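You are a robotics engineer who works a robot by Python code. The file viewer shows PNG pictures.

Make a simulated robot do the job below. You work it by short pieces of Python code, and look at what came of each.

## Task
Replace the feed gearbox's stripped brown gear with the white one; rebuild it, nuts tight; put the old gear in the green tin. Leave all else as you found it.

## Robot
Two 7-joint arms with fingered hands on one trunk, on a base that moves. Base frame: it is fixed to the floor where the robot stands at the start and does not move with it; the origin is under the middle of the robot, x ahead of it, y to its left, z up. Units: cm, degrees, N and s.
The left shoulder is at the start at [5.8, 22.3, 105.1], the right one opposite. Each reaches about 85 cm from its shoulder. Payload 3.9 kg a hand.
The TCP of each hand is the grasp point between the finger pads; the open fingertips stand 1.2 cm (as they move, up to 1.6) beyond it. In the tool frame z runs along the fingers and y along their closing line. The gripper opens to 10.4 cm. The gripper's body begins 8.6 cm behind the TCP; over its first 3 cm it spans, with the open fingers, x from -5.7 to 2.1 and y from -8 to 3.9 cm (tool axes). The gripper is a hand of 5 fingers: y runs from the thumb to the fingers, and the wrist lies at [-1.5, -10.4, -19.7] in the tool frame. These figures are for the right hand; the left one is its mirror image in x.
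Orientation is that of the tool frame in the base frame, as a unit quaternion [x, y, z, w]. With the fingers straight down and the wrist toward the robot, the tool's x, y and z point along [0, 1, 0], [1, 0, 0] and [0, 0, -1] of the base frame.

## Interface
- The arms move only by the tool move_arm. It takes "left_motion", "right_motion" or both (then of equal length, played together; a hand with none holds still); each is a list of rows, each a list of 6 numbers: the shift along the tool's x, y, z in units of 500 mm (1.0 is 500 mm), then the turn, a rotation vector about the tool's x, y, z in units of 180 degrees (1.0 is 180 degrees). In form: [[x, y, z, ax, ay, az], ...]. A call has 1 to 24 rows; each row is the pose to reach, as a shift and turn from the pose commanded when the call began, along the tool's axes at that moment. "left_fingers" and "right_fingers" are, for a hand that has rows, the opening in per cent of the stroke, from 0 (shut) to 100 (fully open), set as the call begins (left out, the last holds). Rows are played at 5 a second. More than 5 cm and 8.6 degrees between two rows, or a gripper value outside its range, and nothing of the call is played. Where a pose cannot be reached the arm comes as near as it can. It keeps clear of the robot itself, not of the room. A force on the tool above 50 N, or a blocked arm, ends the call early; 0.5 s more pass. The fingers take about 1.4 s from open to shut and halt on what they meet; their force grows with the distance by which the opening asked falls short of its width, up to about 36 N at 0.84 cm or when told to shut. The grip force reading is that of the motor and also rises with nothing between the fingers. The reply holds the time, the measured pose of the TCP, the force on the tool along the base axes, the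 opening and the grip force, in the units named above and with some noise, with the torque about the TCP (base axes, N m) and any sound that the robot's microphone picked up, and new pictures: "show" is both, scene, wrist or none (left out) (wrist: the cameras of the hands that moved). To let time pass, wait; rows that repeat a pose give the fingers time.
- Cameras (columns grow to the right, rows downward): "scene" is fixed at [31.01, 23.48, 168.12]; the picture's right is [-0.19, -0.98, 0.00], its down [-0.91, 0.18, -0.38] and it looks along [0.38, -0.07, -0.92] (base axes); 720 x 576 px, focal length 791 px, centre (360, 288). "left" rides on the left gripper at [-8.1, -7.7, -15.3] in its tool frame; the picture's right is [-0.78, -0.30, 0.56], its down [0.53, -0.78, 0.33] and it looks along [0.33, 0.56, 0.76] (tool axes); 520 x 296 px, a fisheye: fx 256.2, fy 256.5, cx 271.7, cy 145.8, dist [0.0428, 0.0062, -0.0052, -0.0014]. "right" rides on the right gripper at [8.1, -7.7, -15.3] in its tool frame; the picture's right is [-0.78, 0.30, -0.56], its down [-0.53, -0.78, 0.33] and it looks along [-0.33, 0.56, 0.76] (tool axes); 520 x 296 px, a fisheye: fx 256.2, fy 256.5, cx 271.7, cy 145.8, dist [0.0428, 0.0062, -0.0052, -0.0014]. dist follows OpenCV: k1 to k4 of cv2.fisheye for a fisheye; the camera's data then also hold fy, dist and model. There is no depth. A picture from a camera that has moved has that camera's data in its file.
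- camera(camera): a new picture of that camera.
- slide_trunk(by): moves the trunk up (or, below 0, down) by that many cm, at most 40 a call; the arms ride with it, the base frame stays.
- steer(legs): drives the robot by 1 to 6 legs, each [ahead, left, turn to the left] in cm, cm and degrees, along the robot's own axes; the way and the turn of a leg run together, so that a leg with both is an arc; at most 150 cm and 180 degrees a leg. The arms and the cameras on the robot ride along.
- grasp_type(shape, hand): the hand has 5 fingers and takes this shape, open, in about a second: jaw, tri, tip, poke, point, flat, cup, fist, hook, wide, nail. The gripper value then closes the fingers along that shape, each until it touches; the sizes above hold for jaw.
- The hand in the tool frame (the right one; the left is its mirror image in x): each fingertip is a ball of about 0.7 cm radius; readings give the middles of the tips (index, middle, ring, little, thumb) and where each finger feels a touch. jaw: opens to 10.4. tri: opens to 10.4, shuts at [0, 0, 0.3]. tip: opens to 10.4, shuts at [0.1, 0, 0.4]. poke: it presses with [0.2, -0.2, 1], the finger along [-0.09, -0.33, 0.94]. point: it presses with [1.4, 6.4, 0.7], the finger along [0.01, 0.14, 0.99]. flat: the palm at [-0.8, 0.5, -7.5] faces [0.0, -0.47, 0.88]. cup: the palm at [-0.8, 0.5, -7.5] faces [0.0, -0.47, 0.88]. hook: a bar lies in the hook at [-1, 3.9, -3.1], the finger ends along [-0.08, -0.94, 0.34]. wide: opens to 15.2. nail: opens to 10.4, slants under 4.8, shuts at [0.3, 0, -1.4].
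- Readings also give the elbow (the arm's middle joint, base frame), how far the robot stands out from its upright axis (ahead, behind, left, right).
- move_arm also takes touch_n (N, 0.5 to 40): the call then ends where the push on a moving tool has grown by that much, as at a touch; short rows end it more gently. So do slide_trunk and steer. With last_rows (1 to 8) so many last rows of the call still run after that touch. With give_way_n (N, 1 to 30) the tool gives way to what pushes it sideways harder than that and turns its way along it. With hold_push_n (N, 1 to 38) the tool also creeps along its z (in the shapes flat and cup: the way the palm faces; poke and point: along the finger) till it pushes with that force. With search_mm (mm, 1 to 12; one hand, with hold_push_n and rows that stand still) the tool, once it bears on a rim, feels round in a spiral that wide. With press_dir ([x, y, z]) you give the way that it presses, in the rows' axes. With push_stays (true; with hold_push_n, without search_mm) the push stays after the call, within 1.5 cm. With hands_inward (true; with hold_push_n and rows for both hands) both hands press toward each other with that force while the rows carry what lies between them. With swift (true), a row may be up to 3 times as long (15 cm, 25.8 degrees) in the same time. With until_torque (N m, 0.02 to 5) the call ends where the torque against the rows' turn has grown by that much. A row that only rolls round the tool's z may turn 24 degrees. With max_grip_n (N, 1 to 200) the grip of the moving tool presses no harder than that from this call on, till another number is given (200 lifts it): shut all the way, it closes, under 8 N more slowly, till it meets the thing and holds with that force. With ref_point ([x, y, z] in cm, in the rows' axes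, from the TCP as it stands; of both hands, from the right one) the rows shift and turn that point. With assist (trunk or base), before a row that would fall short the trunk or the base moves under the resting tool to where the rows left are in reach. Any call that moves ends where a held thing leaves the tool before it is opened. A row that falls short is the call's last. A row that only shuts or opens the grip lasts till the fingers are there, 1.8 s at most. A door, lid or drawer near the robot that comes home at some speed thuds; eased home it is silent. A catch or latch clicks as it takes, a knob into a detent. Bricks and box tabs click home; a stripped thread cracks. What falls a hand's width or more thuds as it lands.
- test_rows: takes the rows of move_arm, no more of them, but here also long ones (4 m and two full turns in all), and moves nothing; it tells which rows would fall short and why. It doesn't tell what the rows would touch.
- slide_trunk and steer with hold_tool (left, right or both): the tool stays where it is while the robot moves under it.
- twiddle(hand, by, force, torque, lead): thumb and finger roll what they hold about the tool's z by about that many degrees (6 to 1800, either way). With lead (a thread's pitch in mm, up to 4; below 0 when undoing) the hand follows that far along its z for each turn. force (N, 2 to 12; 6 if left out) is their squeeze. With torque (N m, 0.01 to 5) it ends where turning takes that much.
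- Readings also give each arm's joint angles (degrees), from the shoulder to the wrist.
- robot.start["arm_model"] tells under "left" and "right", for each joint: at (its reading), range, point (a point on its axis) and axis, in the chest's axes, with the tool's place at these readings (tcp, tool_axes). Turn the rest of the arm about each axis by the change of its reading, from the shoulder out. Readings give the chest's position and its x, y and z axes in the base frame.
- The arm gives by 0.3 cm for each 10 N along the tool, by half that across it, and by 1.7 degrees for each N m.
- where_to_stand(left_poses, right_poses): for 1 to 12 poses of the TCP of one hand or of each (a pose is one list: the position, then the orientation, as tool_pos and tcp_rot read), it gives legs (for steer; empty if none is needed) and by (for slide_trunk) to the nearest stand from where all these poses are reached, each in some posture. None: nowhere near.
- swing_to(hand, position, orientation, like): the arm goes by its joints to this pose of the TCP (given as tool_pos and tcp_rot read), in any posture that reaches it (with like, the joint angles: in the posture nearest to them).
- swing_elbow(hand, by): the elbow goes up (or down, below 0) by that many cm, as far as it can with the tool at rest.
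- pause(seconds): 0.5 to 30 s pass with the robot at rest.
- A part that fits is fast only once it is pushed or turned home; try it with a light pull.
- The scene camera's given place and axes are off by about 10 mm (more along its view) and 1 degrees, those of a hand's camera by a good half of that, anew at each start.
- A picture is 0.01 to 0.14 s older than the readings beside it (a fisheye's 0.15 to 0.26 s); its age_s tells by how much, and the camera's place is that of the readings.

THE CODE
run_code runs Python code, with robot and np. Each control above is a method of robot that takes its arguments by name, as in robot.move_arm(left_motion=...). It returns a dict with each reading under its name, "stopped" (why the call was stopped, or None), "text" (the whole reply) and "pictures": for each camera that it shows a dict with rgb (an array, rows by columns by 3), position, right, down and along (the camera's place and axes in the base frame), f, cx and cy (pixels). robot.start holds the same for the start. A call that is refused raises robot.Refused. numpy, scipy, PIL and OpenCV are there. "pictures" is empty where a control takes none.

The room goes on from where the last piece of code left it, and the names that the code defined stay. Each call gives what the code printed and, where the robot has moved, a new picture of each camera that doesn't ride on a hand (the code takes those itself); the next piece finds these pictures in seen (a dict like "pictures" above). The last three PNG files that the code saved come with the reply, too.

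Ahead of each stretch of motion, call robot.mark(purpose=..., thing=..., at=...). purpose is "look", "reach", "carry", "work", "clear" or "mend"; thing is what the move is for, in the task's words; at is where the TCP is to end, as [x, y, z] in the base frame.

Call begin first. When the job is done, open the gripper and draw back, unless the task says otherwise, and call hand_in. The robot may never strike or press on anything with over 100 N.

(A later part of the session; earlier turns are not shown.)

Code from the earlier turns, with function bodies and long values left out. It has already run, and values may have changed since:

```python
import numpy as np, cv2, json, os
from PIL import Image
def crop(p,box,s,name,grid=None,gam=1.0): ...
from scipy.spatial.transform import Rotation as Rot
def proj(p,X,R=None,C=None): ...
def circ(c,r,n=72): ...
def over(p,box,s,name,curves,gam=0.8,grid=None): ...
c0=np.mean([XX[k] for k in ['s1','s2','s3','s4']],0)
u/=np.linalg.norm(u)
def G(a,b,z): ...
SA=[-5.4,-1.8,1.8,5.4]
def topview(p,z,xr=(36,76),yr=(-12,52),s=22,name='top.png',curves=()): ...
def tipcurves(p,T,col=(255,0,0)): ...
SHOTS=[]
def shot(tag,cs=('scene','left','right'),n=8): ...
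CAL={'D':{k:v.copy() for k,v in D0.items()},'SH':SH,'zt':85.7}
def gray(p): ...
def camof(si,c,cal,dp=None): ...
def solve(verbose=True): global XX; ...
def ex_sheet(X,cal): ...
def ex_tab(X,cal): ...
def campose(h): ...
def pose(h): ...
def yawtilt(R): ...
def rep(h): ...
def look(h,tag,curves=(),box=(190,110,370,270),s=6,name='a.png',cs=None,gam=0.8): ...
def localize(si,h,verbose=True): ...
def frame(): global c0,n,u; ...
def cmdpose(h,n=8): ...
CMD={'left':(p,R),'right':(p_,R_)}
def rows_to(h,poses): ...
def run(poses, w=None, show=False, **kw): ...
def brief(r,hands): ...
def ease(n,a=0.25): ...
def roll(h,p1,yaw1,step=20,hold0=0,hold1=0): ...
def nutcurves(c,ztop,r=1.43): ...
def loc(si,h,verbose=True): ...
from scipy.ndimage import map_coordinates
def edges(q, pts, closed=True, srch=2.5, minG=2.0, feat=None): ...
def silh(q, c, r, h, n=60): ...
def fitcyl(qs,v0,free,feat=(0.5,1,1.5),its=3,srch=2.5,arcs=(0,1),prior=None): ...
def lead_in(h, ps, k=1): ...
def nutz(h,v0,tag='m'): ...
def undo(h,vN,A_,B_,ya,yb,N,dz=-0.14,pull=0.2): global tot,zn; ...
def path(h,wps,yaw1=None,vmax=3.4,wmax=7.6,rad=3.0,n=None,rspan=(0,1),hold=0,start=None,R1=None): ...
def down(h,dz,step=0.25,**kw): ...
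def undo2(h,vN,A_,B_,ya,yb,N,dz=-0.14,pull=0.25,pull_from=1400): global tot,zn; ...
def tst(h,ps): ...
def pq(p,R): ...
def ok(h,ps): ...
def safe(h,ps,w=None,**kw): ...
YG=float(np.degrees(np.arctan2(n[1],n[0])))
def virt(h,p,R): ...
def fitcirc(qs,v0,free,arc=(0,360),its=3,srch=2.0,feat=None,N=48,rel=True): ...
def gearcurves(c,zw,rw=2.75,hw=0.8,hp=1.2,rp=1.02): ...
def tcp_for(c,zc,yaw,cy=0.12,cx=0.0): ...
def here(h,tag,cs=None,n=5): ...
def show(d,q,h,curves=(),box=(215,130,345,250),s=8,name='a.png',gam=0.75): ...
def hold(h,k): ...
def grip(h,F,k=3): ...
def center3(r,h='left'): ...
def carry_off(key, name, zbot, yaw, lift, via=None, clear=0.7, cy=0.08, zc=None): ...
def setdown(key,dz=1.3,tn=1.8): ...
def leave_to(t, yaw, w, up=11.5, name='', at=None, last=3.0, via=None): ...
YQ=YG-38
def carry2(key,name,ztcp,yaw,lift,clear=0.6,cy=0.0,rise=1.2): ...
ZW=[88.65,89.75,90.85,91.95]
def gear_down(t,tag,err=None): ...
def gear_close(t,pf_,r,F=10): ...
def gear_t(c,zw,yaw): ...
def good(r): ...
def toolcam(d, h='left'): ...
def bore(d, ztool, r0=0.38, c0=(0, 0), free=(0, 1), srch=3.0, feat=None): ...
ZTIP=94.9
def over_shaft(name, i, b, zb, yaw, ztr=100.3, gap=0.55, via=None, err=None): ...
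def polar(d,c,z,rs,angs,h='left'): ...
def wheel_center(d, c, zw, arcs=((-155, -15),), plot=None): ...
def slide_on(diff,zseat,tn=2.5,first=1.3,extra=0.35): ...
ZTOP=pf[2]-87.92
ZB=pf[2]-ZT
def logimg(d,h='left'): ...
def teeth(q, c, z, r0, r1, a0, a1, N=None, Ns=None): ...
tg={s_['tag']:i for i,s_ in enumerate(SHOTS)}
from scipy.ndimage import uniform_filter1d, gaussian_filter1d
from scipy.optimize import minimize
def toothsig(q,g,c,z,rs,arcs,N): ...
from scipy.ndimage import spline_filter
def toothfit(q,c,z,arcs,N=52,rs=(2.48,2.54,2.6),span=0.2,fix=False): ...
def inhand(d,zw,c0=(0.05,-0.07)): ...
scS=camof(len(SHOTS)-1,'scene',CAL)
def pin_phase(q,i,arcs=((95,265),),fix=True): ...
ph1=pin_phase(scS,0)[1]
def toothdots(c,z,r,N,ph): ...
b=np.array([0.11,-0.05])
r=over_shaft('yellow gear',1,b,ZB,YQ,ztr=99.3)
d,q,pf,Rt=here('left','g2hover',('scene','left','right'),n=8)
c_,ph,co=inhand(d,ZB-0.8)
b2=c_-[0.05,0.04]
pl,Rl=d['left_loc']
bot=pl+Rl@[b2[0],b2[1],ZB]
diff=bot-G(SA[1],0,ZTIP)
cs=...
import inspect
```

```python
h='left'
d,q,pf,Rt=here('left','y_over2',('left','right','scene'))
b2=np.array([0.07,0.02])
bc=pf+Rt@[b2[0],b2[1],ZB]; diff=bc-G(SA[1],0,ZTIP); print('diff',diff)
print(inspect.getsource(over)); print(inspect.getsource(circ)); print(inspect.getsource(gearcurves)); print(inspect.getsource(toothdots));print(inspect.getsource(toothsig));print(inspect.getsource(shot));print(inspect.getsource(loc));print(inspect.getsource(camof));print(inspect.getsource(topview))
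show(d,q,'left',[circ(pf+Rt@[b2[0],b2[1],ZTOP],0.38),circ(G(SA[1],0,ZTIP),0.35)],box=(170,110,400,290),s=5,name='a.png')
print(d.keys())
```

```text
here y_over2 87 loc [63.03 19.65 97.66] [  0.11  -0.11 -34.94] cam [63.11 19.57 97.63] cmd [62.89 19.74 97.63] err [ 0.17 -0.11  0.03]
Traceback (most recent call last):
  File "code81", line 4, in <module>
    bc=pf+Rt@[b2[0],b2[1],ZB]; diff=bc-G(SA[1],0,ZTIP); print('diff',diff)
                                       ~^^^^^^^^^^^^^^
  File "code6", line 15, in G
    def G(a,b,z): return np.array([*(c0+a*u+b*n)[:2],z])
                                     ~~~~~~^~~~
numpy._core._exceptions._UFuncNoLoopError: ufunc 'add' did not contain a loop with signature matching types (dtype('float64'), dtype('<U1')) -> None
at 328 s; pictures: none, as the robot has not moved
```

```python
print(u,c0)
n=np.array([-u[1],u[0]]+([0] if len(u)==3 else []))
print(n)
_u=u.copy();_n=n.copy();_c0=np.array(c0).copy()
def G(a,b,z): return np.array([*(_c0+a*_u+b*_n)[:2],z])
print(G(-9.75,0,0),G(9.75,0,0),G(0,1,0))
bc=pf+Rt@[b2[0],b2[1],ZB]; diff=bc-G(SA[1],0,ZTIP); print('diff',diff)
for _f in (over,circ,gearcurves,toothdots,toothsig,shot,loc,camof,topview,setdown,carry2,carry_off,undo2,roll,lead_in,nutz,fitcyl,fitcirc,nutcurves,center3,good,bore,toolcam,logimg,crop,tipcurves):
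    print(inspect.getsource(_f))
print(d.keys())
```

```text
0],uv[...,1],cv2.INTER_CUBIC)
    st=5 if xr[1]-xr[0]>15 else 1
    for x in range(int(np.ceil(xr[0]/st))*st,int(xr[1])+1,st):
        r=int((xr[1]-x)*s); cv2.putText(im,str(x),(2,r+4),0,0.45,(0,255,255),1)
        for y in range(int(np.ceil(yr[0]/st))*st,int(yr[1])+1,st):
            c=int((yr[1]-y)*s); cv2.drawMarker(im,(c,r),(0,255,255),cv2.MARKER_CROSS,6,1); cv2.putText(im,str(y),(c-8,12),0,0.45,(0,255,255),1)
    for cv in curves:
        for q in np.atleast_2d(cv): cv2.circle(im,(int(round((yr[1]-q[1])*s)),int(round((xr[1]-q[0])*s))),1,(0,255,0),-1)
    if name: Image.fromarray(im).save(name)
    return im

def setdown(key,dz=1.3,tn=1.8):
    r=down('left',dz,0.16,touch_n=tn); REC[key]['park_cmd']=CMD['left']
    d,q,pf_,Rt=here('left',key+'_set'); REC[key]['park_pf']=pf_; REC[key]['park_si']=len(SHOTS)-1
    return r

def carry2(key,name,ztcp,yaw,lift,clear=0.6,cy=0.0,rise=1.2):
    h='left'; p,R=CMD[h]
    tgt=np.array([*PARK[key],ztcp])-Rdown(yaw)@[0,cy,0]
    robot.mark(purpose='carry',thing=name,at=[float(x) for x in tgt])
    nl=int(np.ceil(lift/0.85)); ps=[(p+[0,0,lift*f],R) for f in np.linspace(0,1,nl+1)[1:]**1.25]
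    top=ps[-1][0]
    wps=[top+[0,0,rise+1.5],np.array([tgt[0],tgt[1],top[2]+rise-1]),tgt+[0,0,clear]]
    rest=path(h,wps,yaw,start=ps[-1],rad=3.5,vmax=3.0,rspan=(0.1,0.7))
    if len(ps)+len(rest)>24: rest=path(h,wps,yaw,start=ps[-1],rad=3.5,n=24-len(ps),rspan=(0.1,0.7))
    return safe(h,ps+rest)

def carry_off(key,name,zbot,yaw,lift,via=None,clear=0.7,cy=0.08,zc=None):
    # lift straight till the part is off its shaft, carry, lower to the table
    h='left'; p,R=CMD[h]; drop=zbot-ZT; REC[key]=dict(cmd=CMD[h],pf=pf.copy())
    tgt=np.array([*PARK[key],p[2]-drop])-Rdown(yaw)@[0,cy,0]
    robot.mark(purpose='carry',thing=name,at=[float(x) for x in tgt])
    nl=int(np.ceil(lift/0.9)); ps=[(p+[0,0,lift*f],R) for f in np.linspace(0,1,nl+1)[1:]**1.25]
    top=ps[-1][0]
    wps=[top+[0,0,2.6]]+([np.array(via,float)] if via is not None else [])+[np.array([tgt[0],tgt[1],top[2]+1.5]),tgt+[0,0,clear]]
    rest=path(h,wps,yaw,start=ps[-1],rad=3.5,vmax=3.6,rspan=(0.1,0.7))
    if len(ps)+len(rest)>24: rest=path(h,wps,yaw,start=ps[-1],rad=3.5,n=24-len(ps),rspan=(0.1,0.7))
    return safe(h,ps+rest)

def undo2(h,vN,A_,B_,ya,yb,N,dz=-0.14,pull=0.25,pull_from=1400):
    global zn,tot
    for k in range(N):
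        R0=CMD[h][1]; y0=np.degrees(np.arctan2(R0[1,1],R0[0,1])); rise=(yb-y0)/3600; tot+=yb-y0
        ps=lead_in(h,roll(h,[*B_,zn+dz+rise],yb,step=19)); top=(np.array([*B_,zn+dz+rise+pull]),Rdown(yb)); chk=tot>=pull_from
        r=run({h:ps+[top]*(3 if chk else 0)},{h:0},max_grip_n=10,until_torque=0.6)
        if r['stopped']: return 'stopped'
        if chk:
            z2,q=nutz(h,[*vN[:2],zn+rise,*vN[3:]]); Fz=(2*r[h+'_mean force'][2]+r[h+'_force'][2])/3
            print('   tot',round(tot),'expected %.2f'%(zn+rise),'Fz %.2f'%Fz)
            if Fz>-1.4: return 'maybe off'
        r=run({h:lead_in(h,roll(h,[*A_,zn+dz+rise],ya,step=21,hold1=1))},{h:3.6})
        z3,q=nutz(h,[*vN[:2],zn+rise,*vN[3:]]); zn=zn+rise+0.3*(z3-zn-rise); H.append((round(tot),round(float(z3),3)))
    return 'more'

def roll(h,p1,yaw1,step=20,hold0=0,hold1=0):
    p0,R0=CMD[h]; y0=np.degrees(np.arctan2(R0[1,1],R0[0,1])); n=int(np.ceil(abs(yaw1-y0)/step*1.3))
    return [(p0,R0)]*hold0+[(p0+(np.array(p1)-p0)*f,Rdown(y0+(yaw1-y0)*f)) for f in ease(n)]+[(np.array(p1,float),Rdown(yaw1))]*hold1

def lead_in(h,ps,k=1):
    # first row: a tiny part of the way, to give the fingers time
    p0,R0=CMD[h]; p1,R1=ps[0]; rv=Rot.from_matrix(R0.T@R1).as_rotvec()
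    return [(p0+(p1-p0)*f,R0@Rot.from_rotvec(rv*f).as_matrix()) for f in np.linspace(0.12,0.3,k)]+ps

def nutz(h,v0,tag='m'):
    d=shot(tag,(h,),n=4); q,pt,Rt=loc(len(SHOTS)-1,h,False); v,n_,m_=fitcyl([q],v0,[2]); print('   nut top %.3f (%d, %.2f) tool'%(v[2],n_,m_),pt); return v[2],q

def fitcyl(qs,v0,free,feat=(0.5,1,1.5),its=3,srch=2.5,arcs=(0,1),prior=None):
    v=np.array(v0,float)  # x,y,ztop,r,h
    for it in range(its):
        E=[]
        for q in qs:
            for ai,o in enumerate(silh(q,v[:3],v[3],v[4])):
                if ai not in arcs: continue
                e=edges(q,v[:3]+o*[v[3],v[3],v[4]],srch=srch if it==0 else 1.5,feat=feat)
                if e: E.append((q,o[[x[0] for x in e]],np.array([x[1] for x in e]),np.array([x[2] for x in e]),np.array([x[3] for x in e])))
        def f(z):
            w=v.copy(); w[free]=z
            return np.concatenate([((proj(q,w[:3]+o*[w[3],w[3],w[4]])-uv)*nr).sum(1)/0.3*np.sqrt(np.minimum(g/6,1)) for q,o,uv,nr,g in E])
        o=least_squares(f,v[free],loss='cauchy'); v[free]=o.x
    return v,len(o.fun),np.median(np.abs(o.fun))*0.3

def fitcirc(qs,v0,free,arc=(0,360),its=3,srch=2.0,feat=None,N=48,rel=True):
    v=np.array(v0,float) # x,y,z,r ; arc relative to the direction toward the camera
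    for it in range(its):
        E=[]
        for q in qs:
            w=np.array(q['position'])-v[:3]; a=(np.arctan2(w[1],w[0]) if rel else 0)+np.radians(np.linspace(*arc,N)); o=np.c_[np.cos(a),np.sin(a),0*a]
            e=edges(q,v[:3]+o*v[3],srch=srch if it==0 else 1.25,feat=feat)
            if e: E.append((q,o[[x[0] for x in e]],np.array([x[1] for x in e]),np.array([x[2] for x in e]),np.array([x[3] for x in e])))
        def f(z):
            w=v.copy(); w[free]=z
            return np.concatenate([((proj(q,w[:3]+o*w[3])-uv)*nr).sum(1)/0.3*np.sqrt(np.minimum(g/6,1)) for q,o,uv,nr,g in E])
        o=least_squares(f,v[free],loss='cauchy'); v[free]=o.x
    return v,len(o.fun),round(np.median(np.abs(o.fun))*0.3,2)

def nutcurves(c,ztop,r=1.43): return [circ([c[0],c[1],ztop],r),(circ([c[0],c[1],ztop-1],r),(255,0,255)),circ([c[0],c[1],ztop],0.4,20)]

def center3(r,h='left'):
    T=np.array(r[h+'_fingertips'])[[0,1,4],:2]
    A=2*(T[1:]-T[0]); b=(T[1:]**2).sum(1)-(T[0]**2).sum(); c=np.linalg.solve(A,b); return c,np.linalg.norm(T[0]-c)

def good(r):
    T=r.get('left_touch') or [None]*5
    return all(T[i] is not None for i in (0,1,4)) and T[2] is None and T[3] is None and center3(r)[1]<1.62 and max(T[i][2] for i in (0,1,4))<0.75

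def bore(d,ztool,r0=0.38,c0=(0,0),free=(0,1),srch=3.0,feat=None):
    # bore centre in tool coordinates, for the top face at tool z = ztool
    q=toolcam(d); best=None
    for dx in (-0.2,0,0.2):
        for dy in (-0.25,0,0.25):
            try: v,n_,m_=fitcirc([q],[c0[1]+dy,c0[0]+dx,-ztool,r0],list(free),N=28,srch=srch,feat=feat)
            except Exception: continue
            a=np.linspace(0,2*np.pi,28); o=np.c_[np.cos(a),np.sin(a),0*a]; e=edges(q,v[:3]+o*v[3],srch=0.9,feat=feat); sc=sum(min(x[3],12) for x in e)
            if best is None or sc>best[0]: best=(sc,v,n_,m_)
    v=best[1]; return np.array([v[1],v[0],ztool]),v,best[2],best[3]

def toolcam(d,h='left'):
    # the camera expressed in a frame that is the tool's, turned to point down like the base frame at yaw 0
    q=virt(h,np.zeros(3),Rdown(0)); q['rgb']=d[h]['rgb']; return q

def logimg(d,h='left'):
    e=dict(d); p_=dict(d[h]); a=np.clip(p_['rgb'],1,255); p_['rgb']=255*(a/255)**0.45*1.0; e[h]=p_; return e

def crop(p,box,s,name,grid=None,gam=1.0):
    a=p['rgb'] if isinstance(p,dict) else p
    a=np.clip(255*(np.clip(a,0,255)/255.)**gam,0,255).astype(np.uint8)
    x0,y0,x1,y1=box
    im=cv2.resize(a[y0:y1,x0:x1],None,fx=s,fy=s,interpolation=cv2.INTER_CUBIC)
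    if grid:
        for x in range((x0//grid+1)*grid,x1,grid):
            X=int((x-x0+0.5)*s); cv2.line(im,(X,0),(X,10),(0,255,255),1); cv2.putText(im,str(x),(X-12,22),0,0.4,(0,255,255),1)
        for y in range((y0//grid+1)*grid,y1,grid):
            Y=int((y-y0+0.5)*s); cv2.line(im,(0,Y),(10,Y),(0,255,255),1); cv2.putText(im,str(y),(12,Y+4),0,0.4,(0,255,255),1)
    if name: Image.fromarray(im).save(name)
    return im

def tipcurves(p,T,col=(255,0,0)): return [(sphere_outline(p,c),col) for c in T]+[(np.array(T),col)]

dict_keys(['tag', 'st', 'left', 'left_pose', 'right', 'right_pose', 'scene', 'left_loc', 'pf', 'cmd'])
at 328 s; pictures: none, as the robot has not moved
```

```python
print(u,n,G(-9.75,0,0),G(9.75,0,0),G(0,1,0))
print('diff',diff)
show(d,q,'left',[circ(pf+Rt@[b2[0],b2[1],ZTOP],0.38),circ(G(SA[1],0,ZTIP),0.35)],box=(170,110,400,290),s=5,name='a.png')
qr=loc(len(SHOTS)-1,'right',False)[0]
over(qr,(120,40,440,260),4,'b.png',[circ(G(SA[i],0,ZTIP),0.35) for i in range(4)],gam=0.8,grid=20)
```

```text
[ 0.06 -1.    0.  ] [1.   0.06 0.  ] [62.59 27.82  0.  ] [63.72  8.35  0.  ] [64.16 18.14  0.  ]
diff [ 0.07 -0.2   0.48]
at 328 s; pictures: a.png, b.png
```

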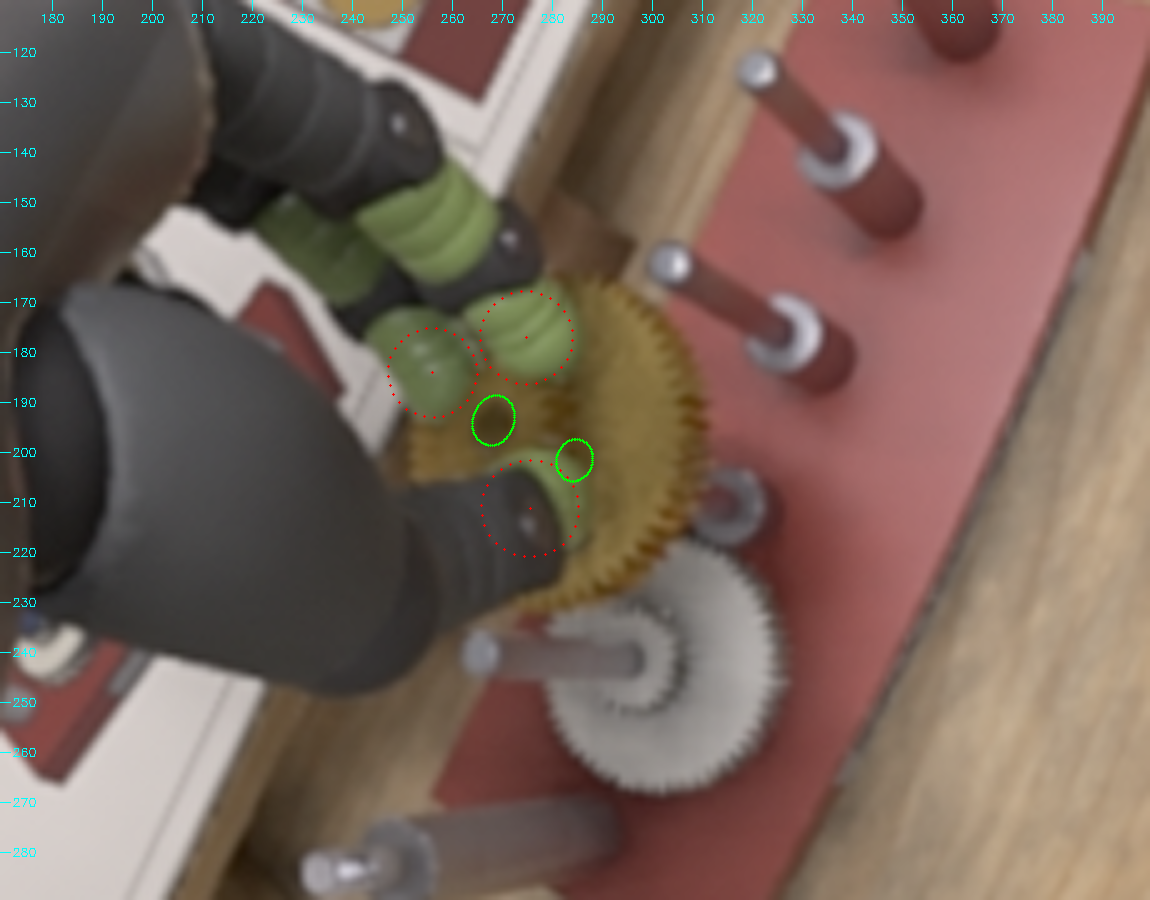

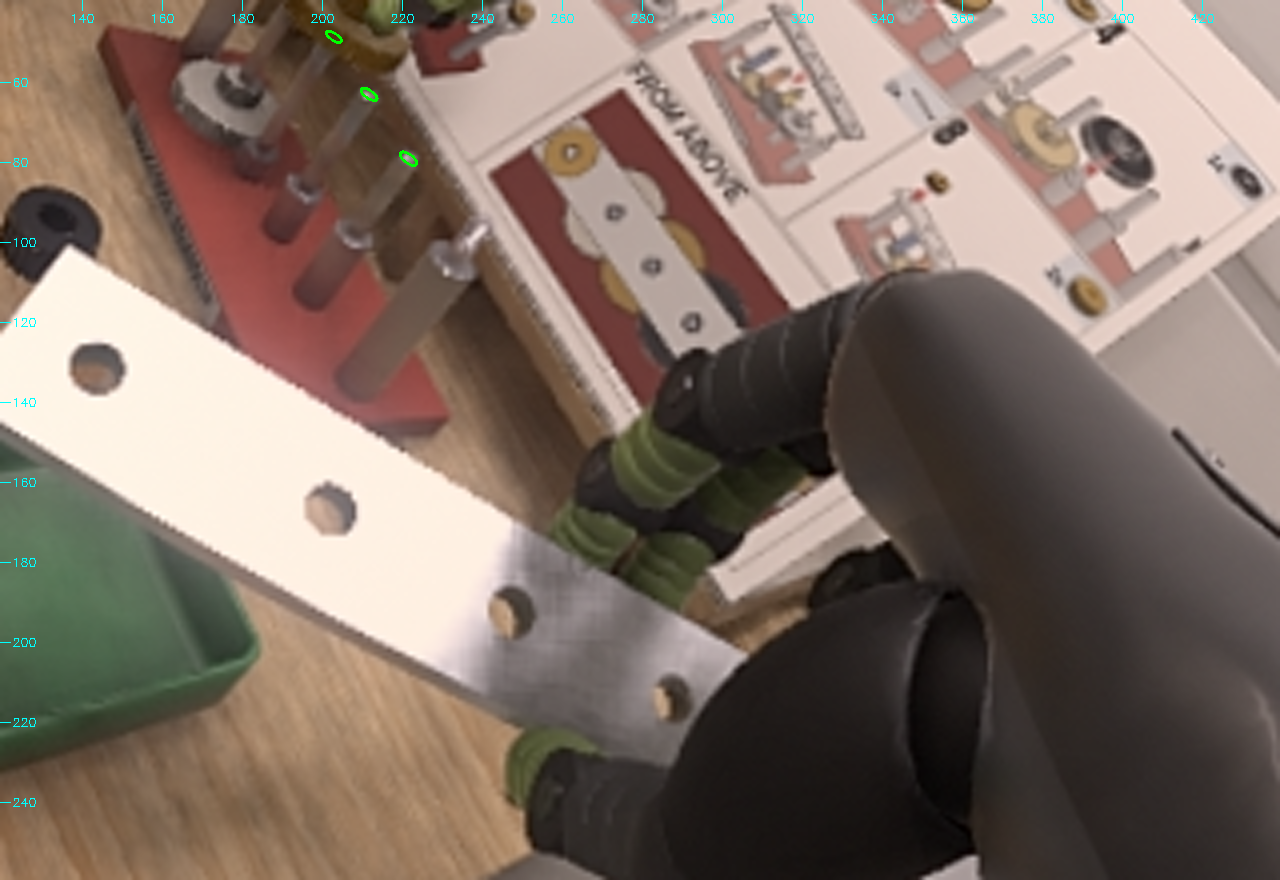

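```python
def want_phase(php):
    # wheel tooth phase that meshes with a pinion of phase php on the shaft to its left
    am=YG-90; off=((php-am+9)%18)-9
    return (YG+90-off*20/52+180/52)%(360/52)
def twist(phw,php):
    P=360/52; return ((want_phase(php)-phw+P/2)%P)-P/2
cw=pf+Rt@[b2[0],b2[1],ZB-0.8]
print('wheel top',cw)
for arcs in ([(-210,-60)],[(-180,-90)],[(-150,-60)]):
    print(toothfit(q,cw,cw[2],arcs,span=0.12), toothfit(q,cw,cw[2],arcs,fix=True)[1:])
qs=camof(len(SHOTS)-1,'scene',CAL)
for arcs in (((95,265),),((130,290),)):
    print('pin L',pin_phase(q,0,arcs),pin_phase(q,0,arcs,fix=False))
c_,phw,co=toothfit(q,cw,cw[2],[(-210,-60)],span=0.12)
print('twist',twist(phw,ph1),want_phase(ph1))
over(q,(245,155,335,275),9,'a.png',[toothdots(c_,cw[2],2.6,52,phw),toothdots(G(SA[0],0,0),ZW[0]+1.2,1.05,20,ph1)],gam=0.7)
```

```text
wheel top [63.12 19.68 96.18]
(array([63.2 , 19.71]), np.float64(6.173343684773333), np.float64(0.7303478202035071)) (np.float64(0.05765051677058498), np.float64(0.3519281222329878))
(array([63.2, 19.7]), np.float64(6.198382753291957), np.float64(0.8575511937945224)) (np.float64(0.30780149141135926), np.float64(0.6689557806100349))
(array([63.05, 19.77]), np.float64(2.8908528140985266), np.float64(0.8348597791902254)) (np.float64(0.6687348146659896), np.float64(0.737715658715428))
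pin L (array([62.84, 23.47]), np.float64(2.2914330564943346), np.float64(0.7239991606643316)) (array([62.79, 23.45]), np.float64(1.4986731353702436), np.float64(0.8981402775499876))
pin L (array([62.84, 23.47]), np.float64(1.2413958159735927), np.float64(0.7384853749345893)) (array([62.77, 23.48]), np.float64(3.1705999302262464), np.float64(0.8906934690305777))
twist 1.144139047900146 0.3944058095965559
at 328 s; pictures: a.png
```

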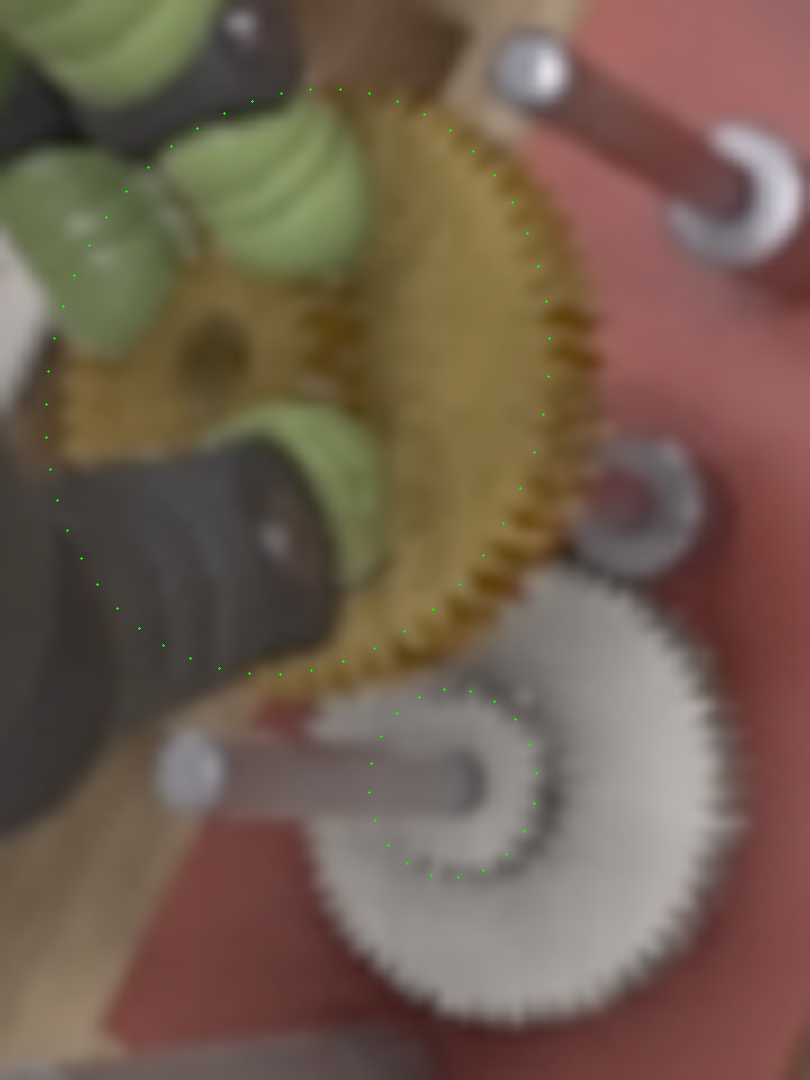

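```python
def slide_on2(diff,zseat,dyaw=0.0,tn=2.5,first=1.3,extra=0.35,h='left'):
    p,R=CMD[h]; p1=p-np.array([diff[0],diff[1],0]); y0=np.degrees(np.arctan2(R[1,1],R[0,1]))
    zs=[0.1]+list(np.arange(0.28,first,0.18)); z=zs[-1]; total=p[2]-zseat+extra
    while z<total-0.9: z+=0.48; zs.append(z)
    while z<total: z+=0.22; zs.append(z)
    if len(zs)>24: zs=zs[:7]+list(np.linspace(zs[7],zs[-5],13))+zs[-4:]
    Rz=lambda a:Rot.from_euler('z',a,degrees=True).as_matrix()
    return run({h:[(p1-[0,0,z],Rz(dyaw*min(1,(i+1)/3))@R) for i,z in enumerate(zs)]},touch_n=tn)
robot.mark(purpose='work',thing='yellow gear',at=[float(x) for x in G(SA[1],0,91.2)])
r=slide_on2([0.09,-0.18],ZW[1]-0.8+ZB-0.1,0.8)
d,q,pf,Rt=here('left','y_seat',('left','right'))
print('underside',pf[2]-ZB,'seat',ZW[1]-0.8)
show(d,q,'left',gearcurves(G(SA[1],0,0),ZW[1]),box=(190,120,380,280),s=6,name='a.png')
qr=loc(len(SHOTS)-1,'right',False)[0]
over(qr,(130,0,260,120),8,'b.png',gearcurves(G(SA[1],0,0),ZW[1]),gam=0.7,grid=20)
```

```text
t 329.2 left [62.8  19.86 97.32] [  0.07   0.13 -33.91] F [0.4, 0.0, -0.8] T [0.01, -0.05, -0.03] w 1.04 g 10.5 left_touch=[[-0.65, 0.51, 0.39], [0.81, 0.85, 0.38], None, None, [0.15, -0.81, 0.24]]
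    ["stopped in row 5 (left hand): the force on the tool changed by as much as was asked; the commanded pose now lies on the row's line, as far along as the tool got"]
  here y_seat 88 loc [62.92 19.92 97.33] [  0.07   0.05 -33.88] cam [62.8  19.86 97.32] cmd [62.81 19.91 97.22] err [ 0.07 -0.01  0.11]
underside 95.05372829524819 seat 88.95
at 329 s; pictures: scene, a.png, b.png
```

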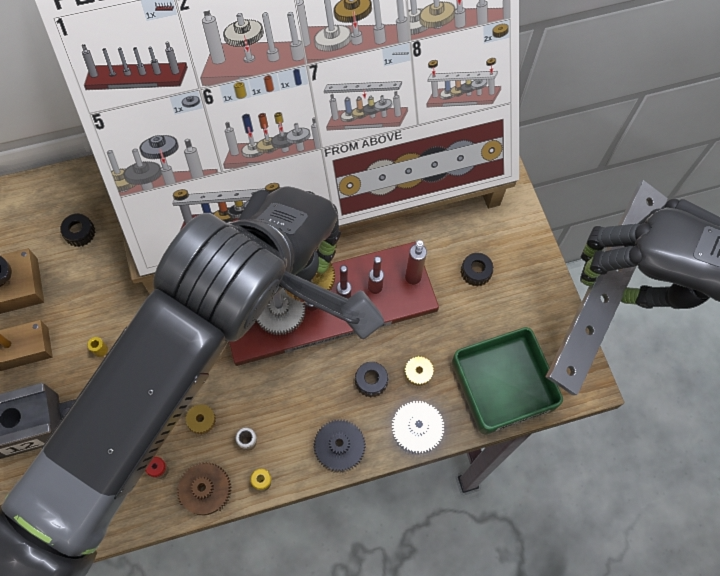

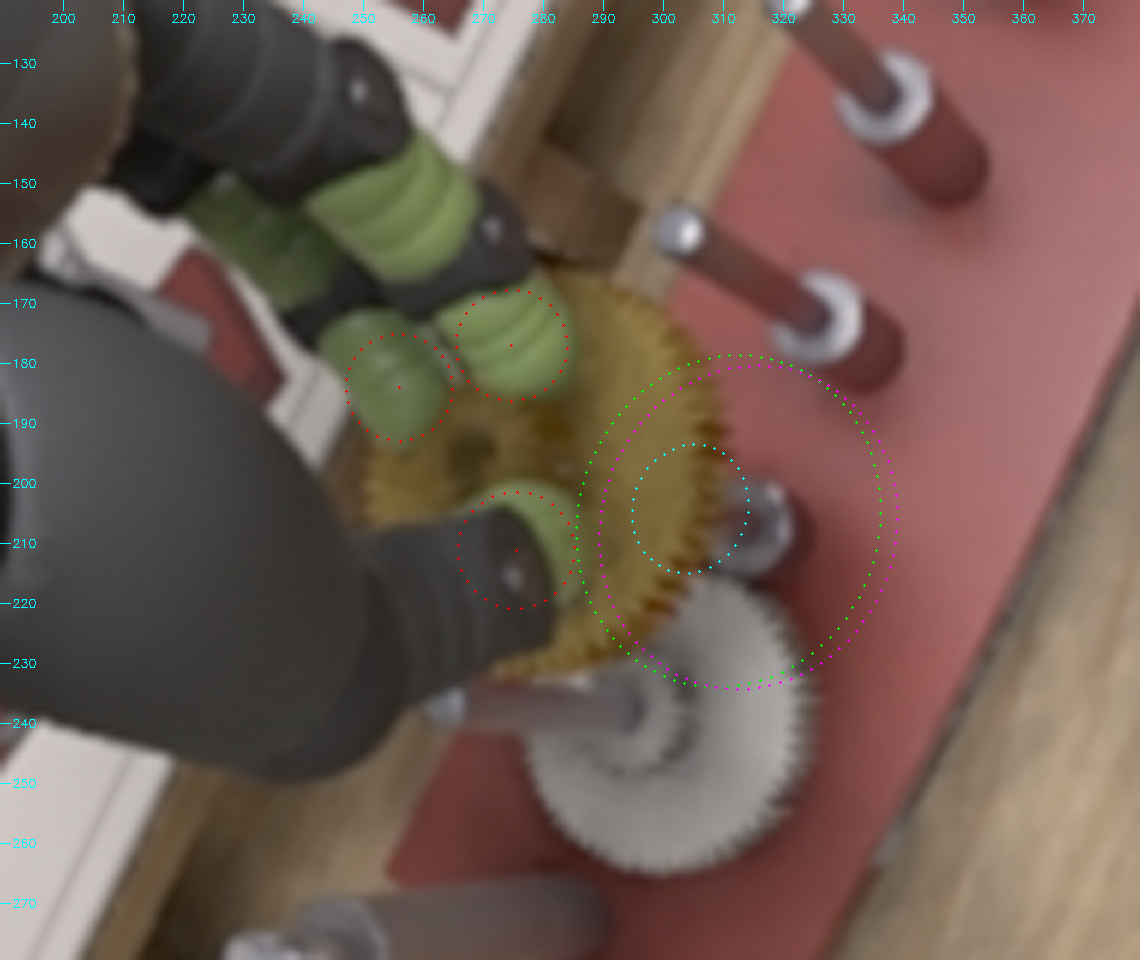

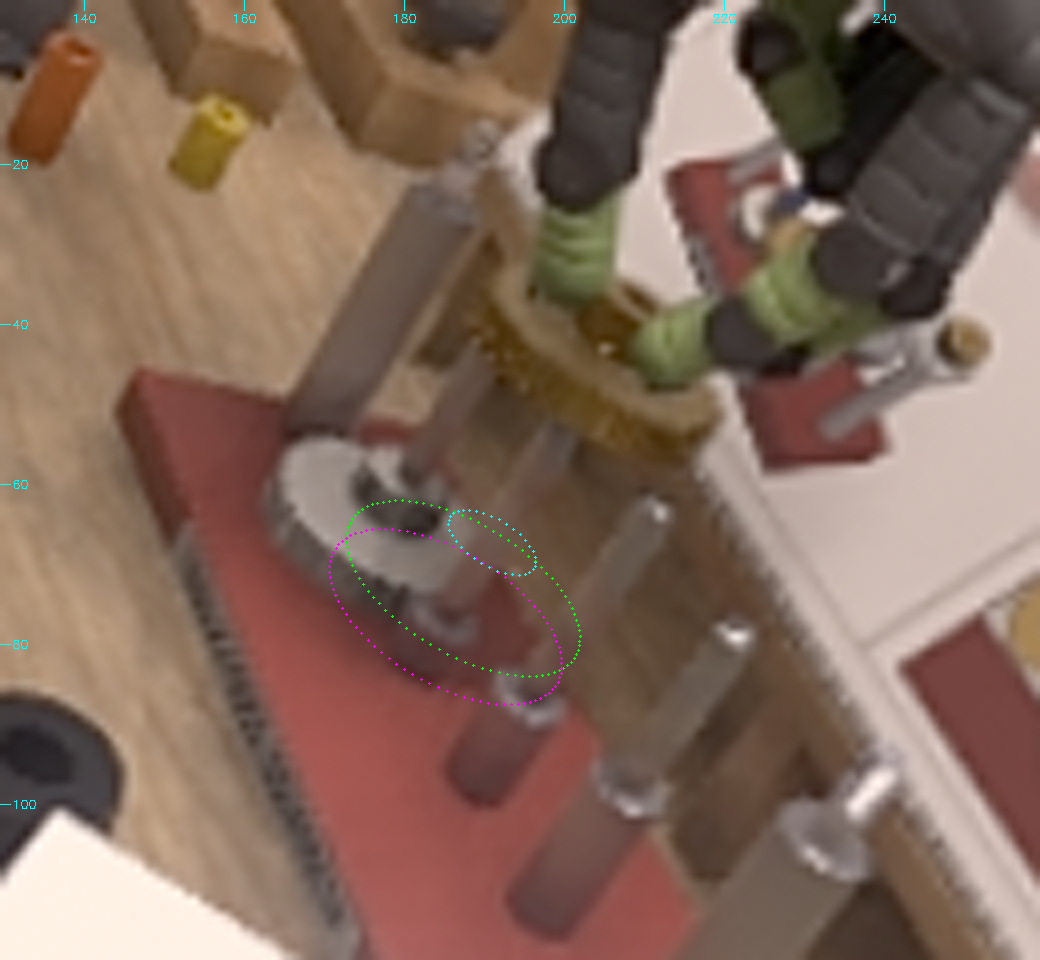

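```python
d,q,pf,Rt=here('left','y_touch',('left','right'),n=8)
pt,Rt=d['left_loc']
print(d['st']['left_force'],d['st']['left_fingertips'])
print('inhand',inhand(d,ZB-0.8)); b_,v_,n_,m_=bore(logimg(d),ZTOP); print('bore',b_,n_,m_)
for i in (0,2,3):
    print(i,fitcirc([q],[*G(SA[i],0,ZTIP),0.33],[0,1],srch=2.0)[0]-[*G(SA[i],0,ZTIP),0])
bc=pt+Rt@[b_[0],b_[1],ZB]; print('diff',bc-G(SA[1],0,ZTIP))
over(q,(240,105,340,255),8,'a.png',[circ(G(SA[i],0,ZTIP),0.33,24) for i in range(4)]+[circ(pt+Rt@b_,0.38,24)]+[circ(pt+Rt@[b_[0],b_[1],ZB-0.8],2.7,90),(circ(pt+Rt@[b_[0],b_[1],ZB],2.7,90),(255,0,255))],gam=0.7)
qr=loc(len(SHOTS)-1,'right',False)[0]
over(qr,(170,15,240,90),14,'b.png',[circ(G(SA[i],0,ZTIP),0.33,24) for i in range(4)]+[circ(pt+Rt@[b_[0],b_[1],ZB-0.8],2.7,90),(circ(pt+Rt@[b_[0],b_[1],ZB],2.7,90),(255,0,255))],gam=0.7)
```

```text
here y_touch 89 loc [62.92 19.92 97.33] [  0.07   0.05 -33.88] cam [62.8  19.86 97.32] cmd [62.81 19.91 97.22] err [ 0.07 -0.01  0.11]
[0.4, 0.0, -0.8] [[-0.84, 1.04, 0.44], [0.88, 1.36, 0.4], [2.46, -0.38, -6.58], [3.68, -0.49, -7.11], [-0.04, -1.46, 0.31]]
inhand (array([0.16, 0.07]), np.float64(5.58), np.float64(0.71))
bore [ 0.14 -0.19  0.28] 23 0.22
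0 [-0.07  0.04  0.    0.33]
2 [-0.03  0.04  0.    0.33]
3 [-0.02 -0.02  0.    0.33]
diff [-0.22  0.27  0.16]
at 329 s; pictures: a.png, b.png
```

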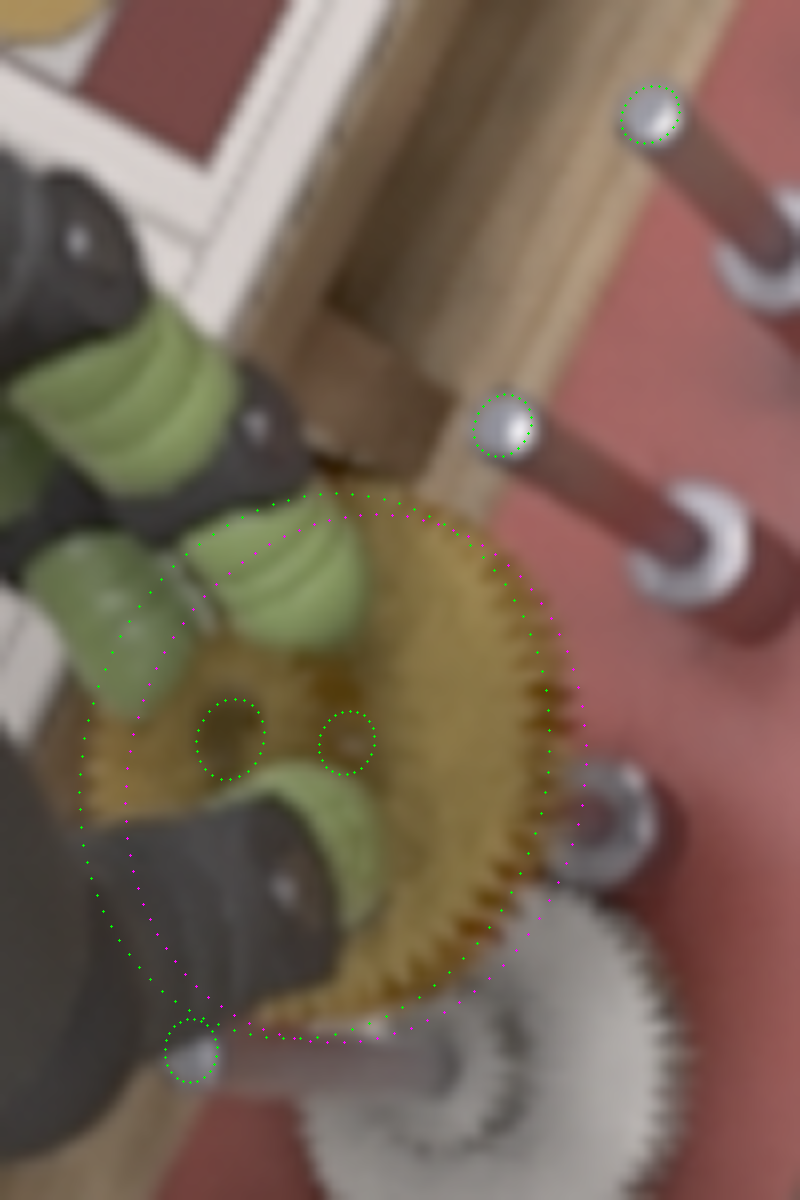

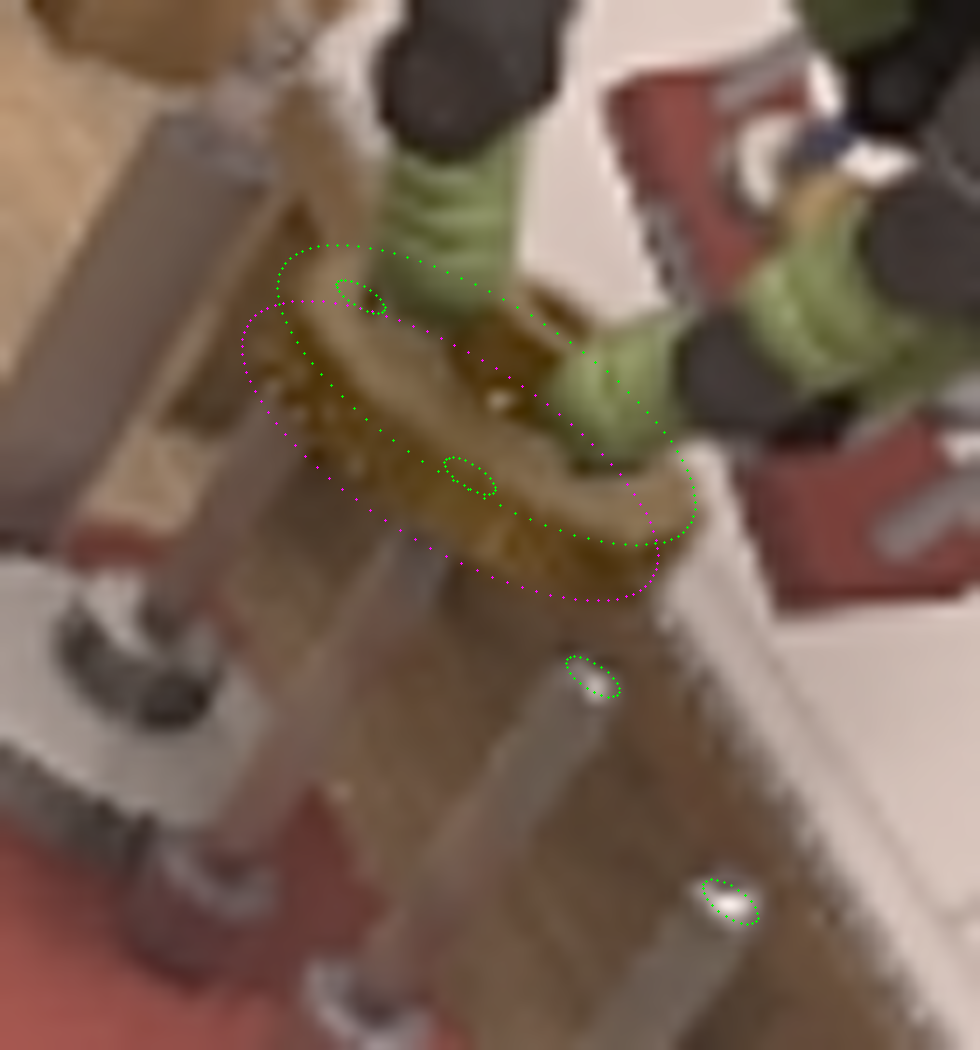

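```python
ims=[crop(SHOTS[i]['left'],(240,155,320,240),7,None,10,0.6) for i in (87,88,89)]
Image.fromarray(np.hstack(ims)).save('a.png')
for i in (86,87,88,89):
    s_=SHOTS[i]; print(i,s_['tag'],s_['st']['left_force'],s_['st']['left_fingertips'][0],s_['st']['left_fingertips'][1],s_['st']['left_fingertips'][4],inhand(s_,ZB-0.8),bore(logimg(s_),ZTOP)[0])
ims=[crop(SHOTS[i]['right'],(175,15,235,85),10,None,10,0.6) for i in (87,89)]
Image.fromarray(np.hstack(ims)).save('b.png')
```

```text
86 g2hover [-0.4, 0.6, -2.0] [-0.84, 1.04, 0.44] [0.88, 1.36, 0.4] [-0.04, -1.46, 0.31] (array([0.14, 0.1 ]), np.float64(6.71), np.float64(0.73)) [ 0.11 -0.06  0.28]
87 y_over2 [-0.4, 0.6, -2.0] [-0.84, 1.04, 0.44] [0.88, 1.36, 0.4] [-0.04, -1.46, 0.31] (array([0.14, 0.09]), np.float64(6.77), np.float64(0.73)) [ 0.11 -0.06  0.28]
88 y_seat [0.4, 0.0, -0.8] [-0.84, 1.04, 0.44] [0.88, 1.36, 0.4] [-0.04, -1.46, 0.31] (array([0.16, 0.07]), np.float64(5.58), np.float64(0.7)) [ 0.14 -0.19  0.28]
89 y_touch [0.4, 0.0, -0.8] [-0.84, 1.04, 0.44] [0.88, 1.36, 0.4] [-0.04, -1.46, 0.31] (array([0.16, 0.07]), np.float64(5.58), np.float64(0.71)) [ 0.14 -0.19  0.28]
at 329 s; pictures: a.png, b.png
```

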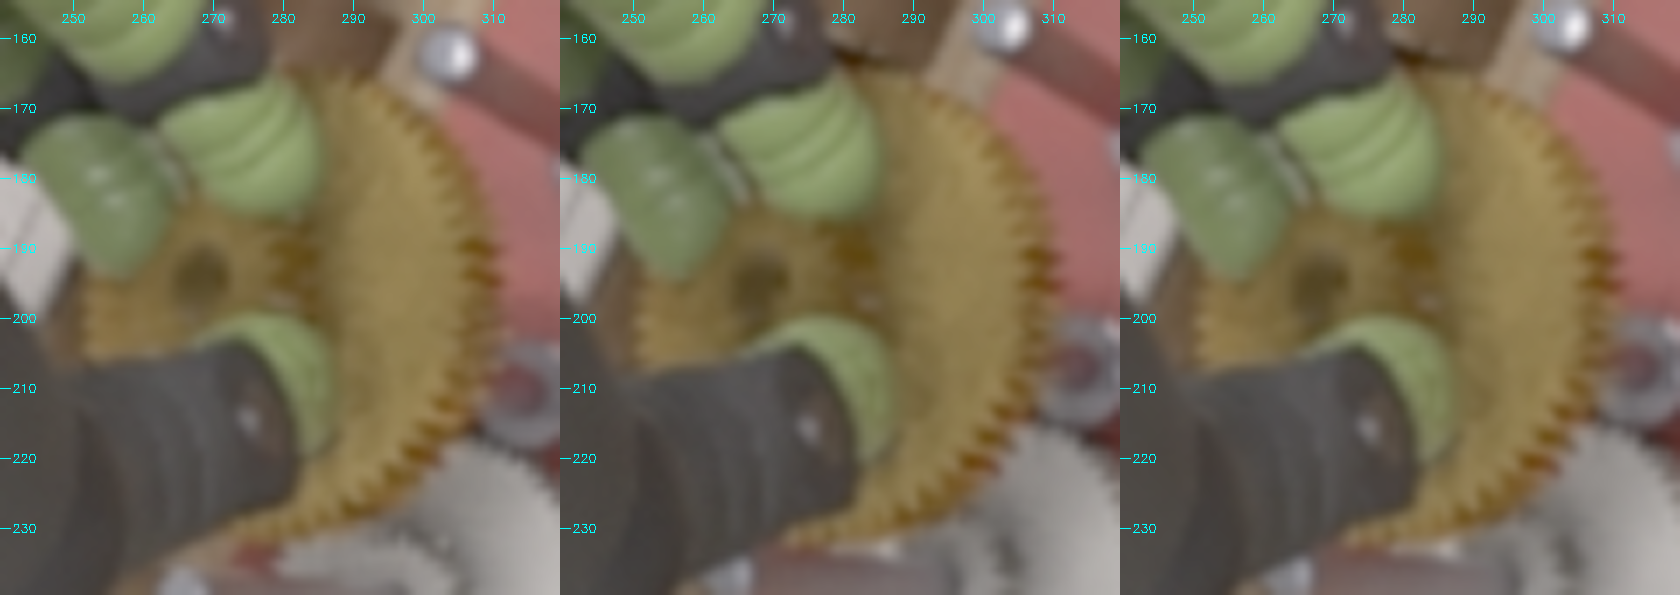

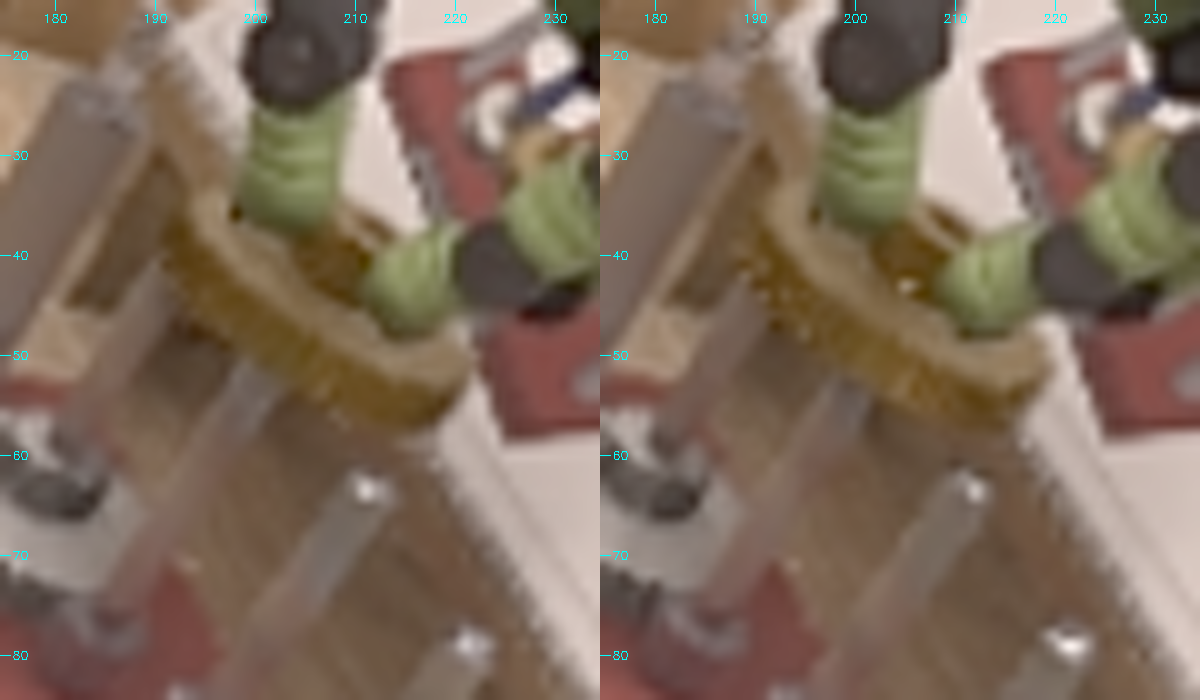

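```python
r=slide_on2([-0.03,0.09],ZW[1]-0.8+ZB-0.1,0.0,tn=3.0,first=0.9)
d,q,pf,Rt=here('left','y_seat',('left','right'))
print('underside',pf[2]-ZB,'seat',ZW[1]-0.8, inhand(d,ZB-0.8))
show(d,q,'left',gearcurves(G(SA[1],0,0),ZW[1]),box=(190,120,380,280),s=6,name='a.png')
qr=loc(len(SHOTS)-1,'right',False)[0]
over(qr,(130,0,260,120),8,'b.png',gearcurves(G(SA[1],0,0),ZW[1]),gam=0.7,grid=20)
```

```text
t 333.6 left [62.96 19.8  91.17] [  0.07   0.05 -33.91] F [0.7, -0.7, -0.2] T [-0.03, -0.02, -0.03] w 0.97 g 10.0 left_touch=[[-0.55, 0.63, 0.45], [0.66, 0.91, 0.37], None, None, [0.09, -0.77, 0.34]]
    ["stopped in row 19 (left hand): the force on the tool changed by as much as was asked; the commanded pose now lies on the row's line, as far along as the tool got"]
  here y_seat 90 loc [62.95 19.8  91.25] [  0.06   0.01 -33.92] cam [62.96 19.8  91.17] cmd [62.83 19.82 91.13] err [ 0.12 -0.02  0.1 ]
underside 88.95261526986083 seat 88.95 (array([0.16, 0.04]), np.float64(3.24), np.float64(0.87))
at 334 s; pictures: scene, a.png, b.png
```

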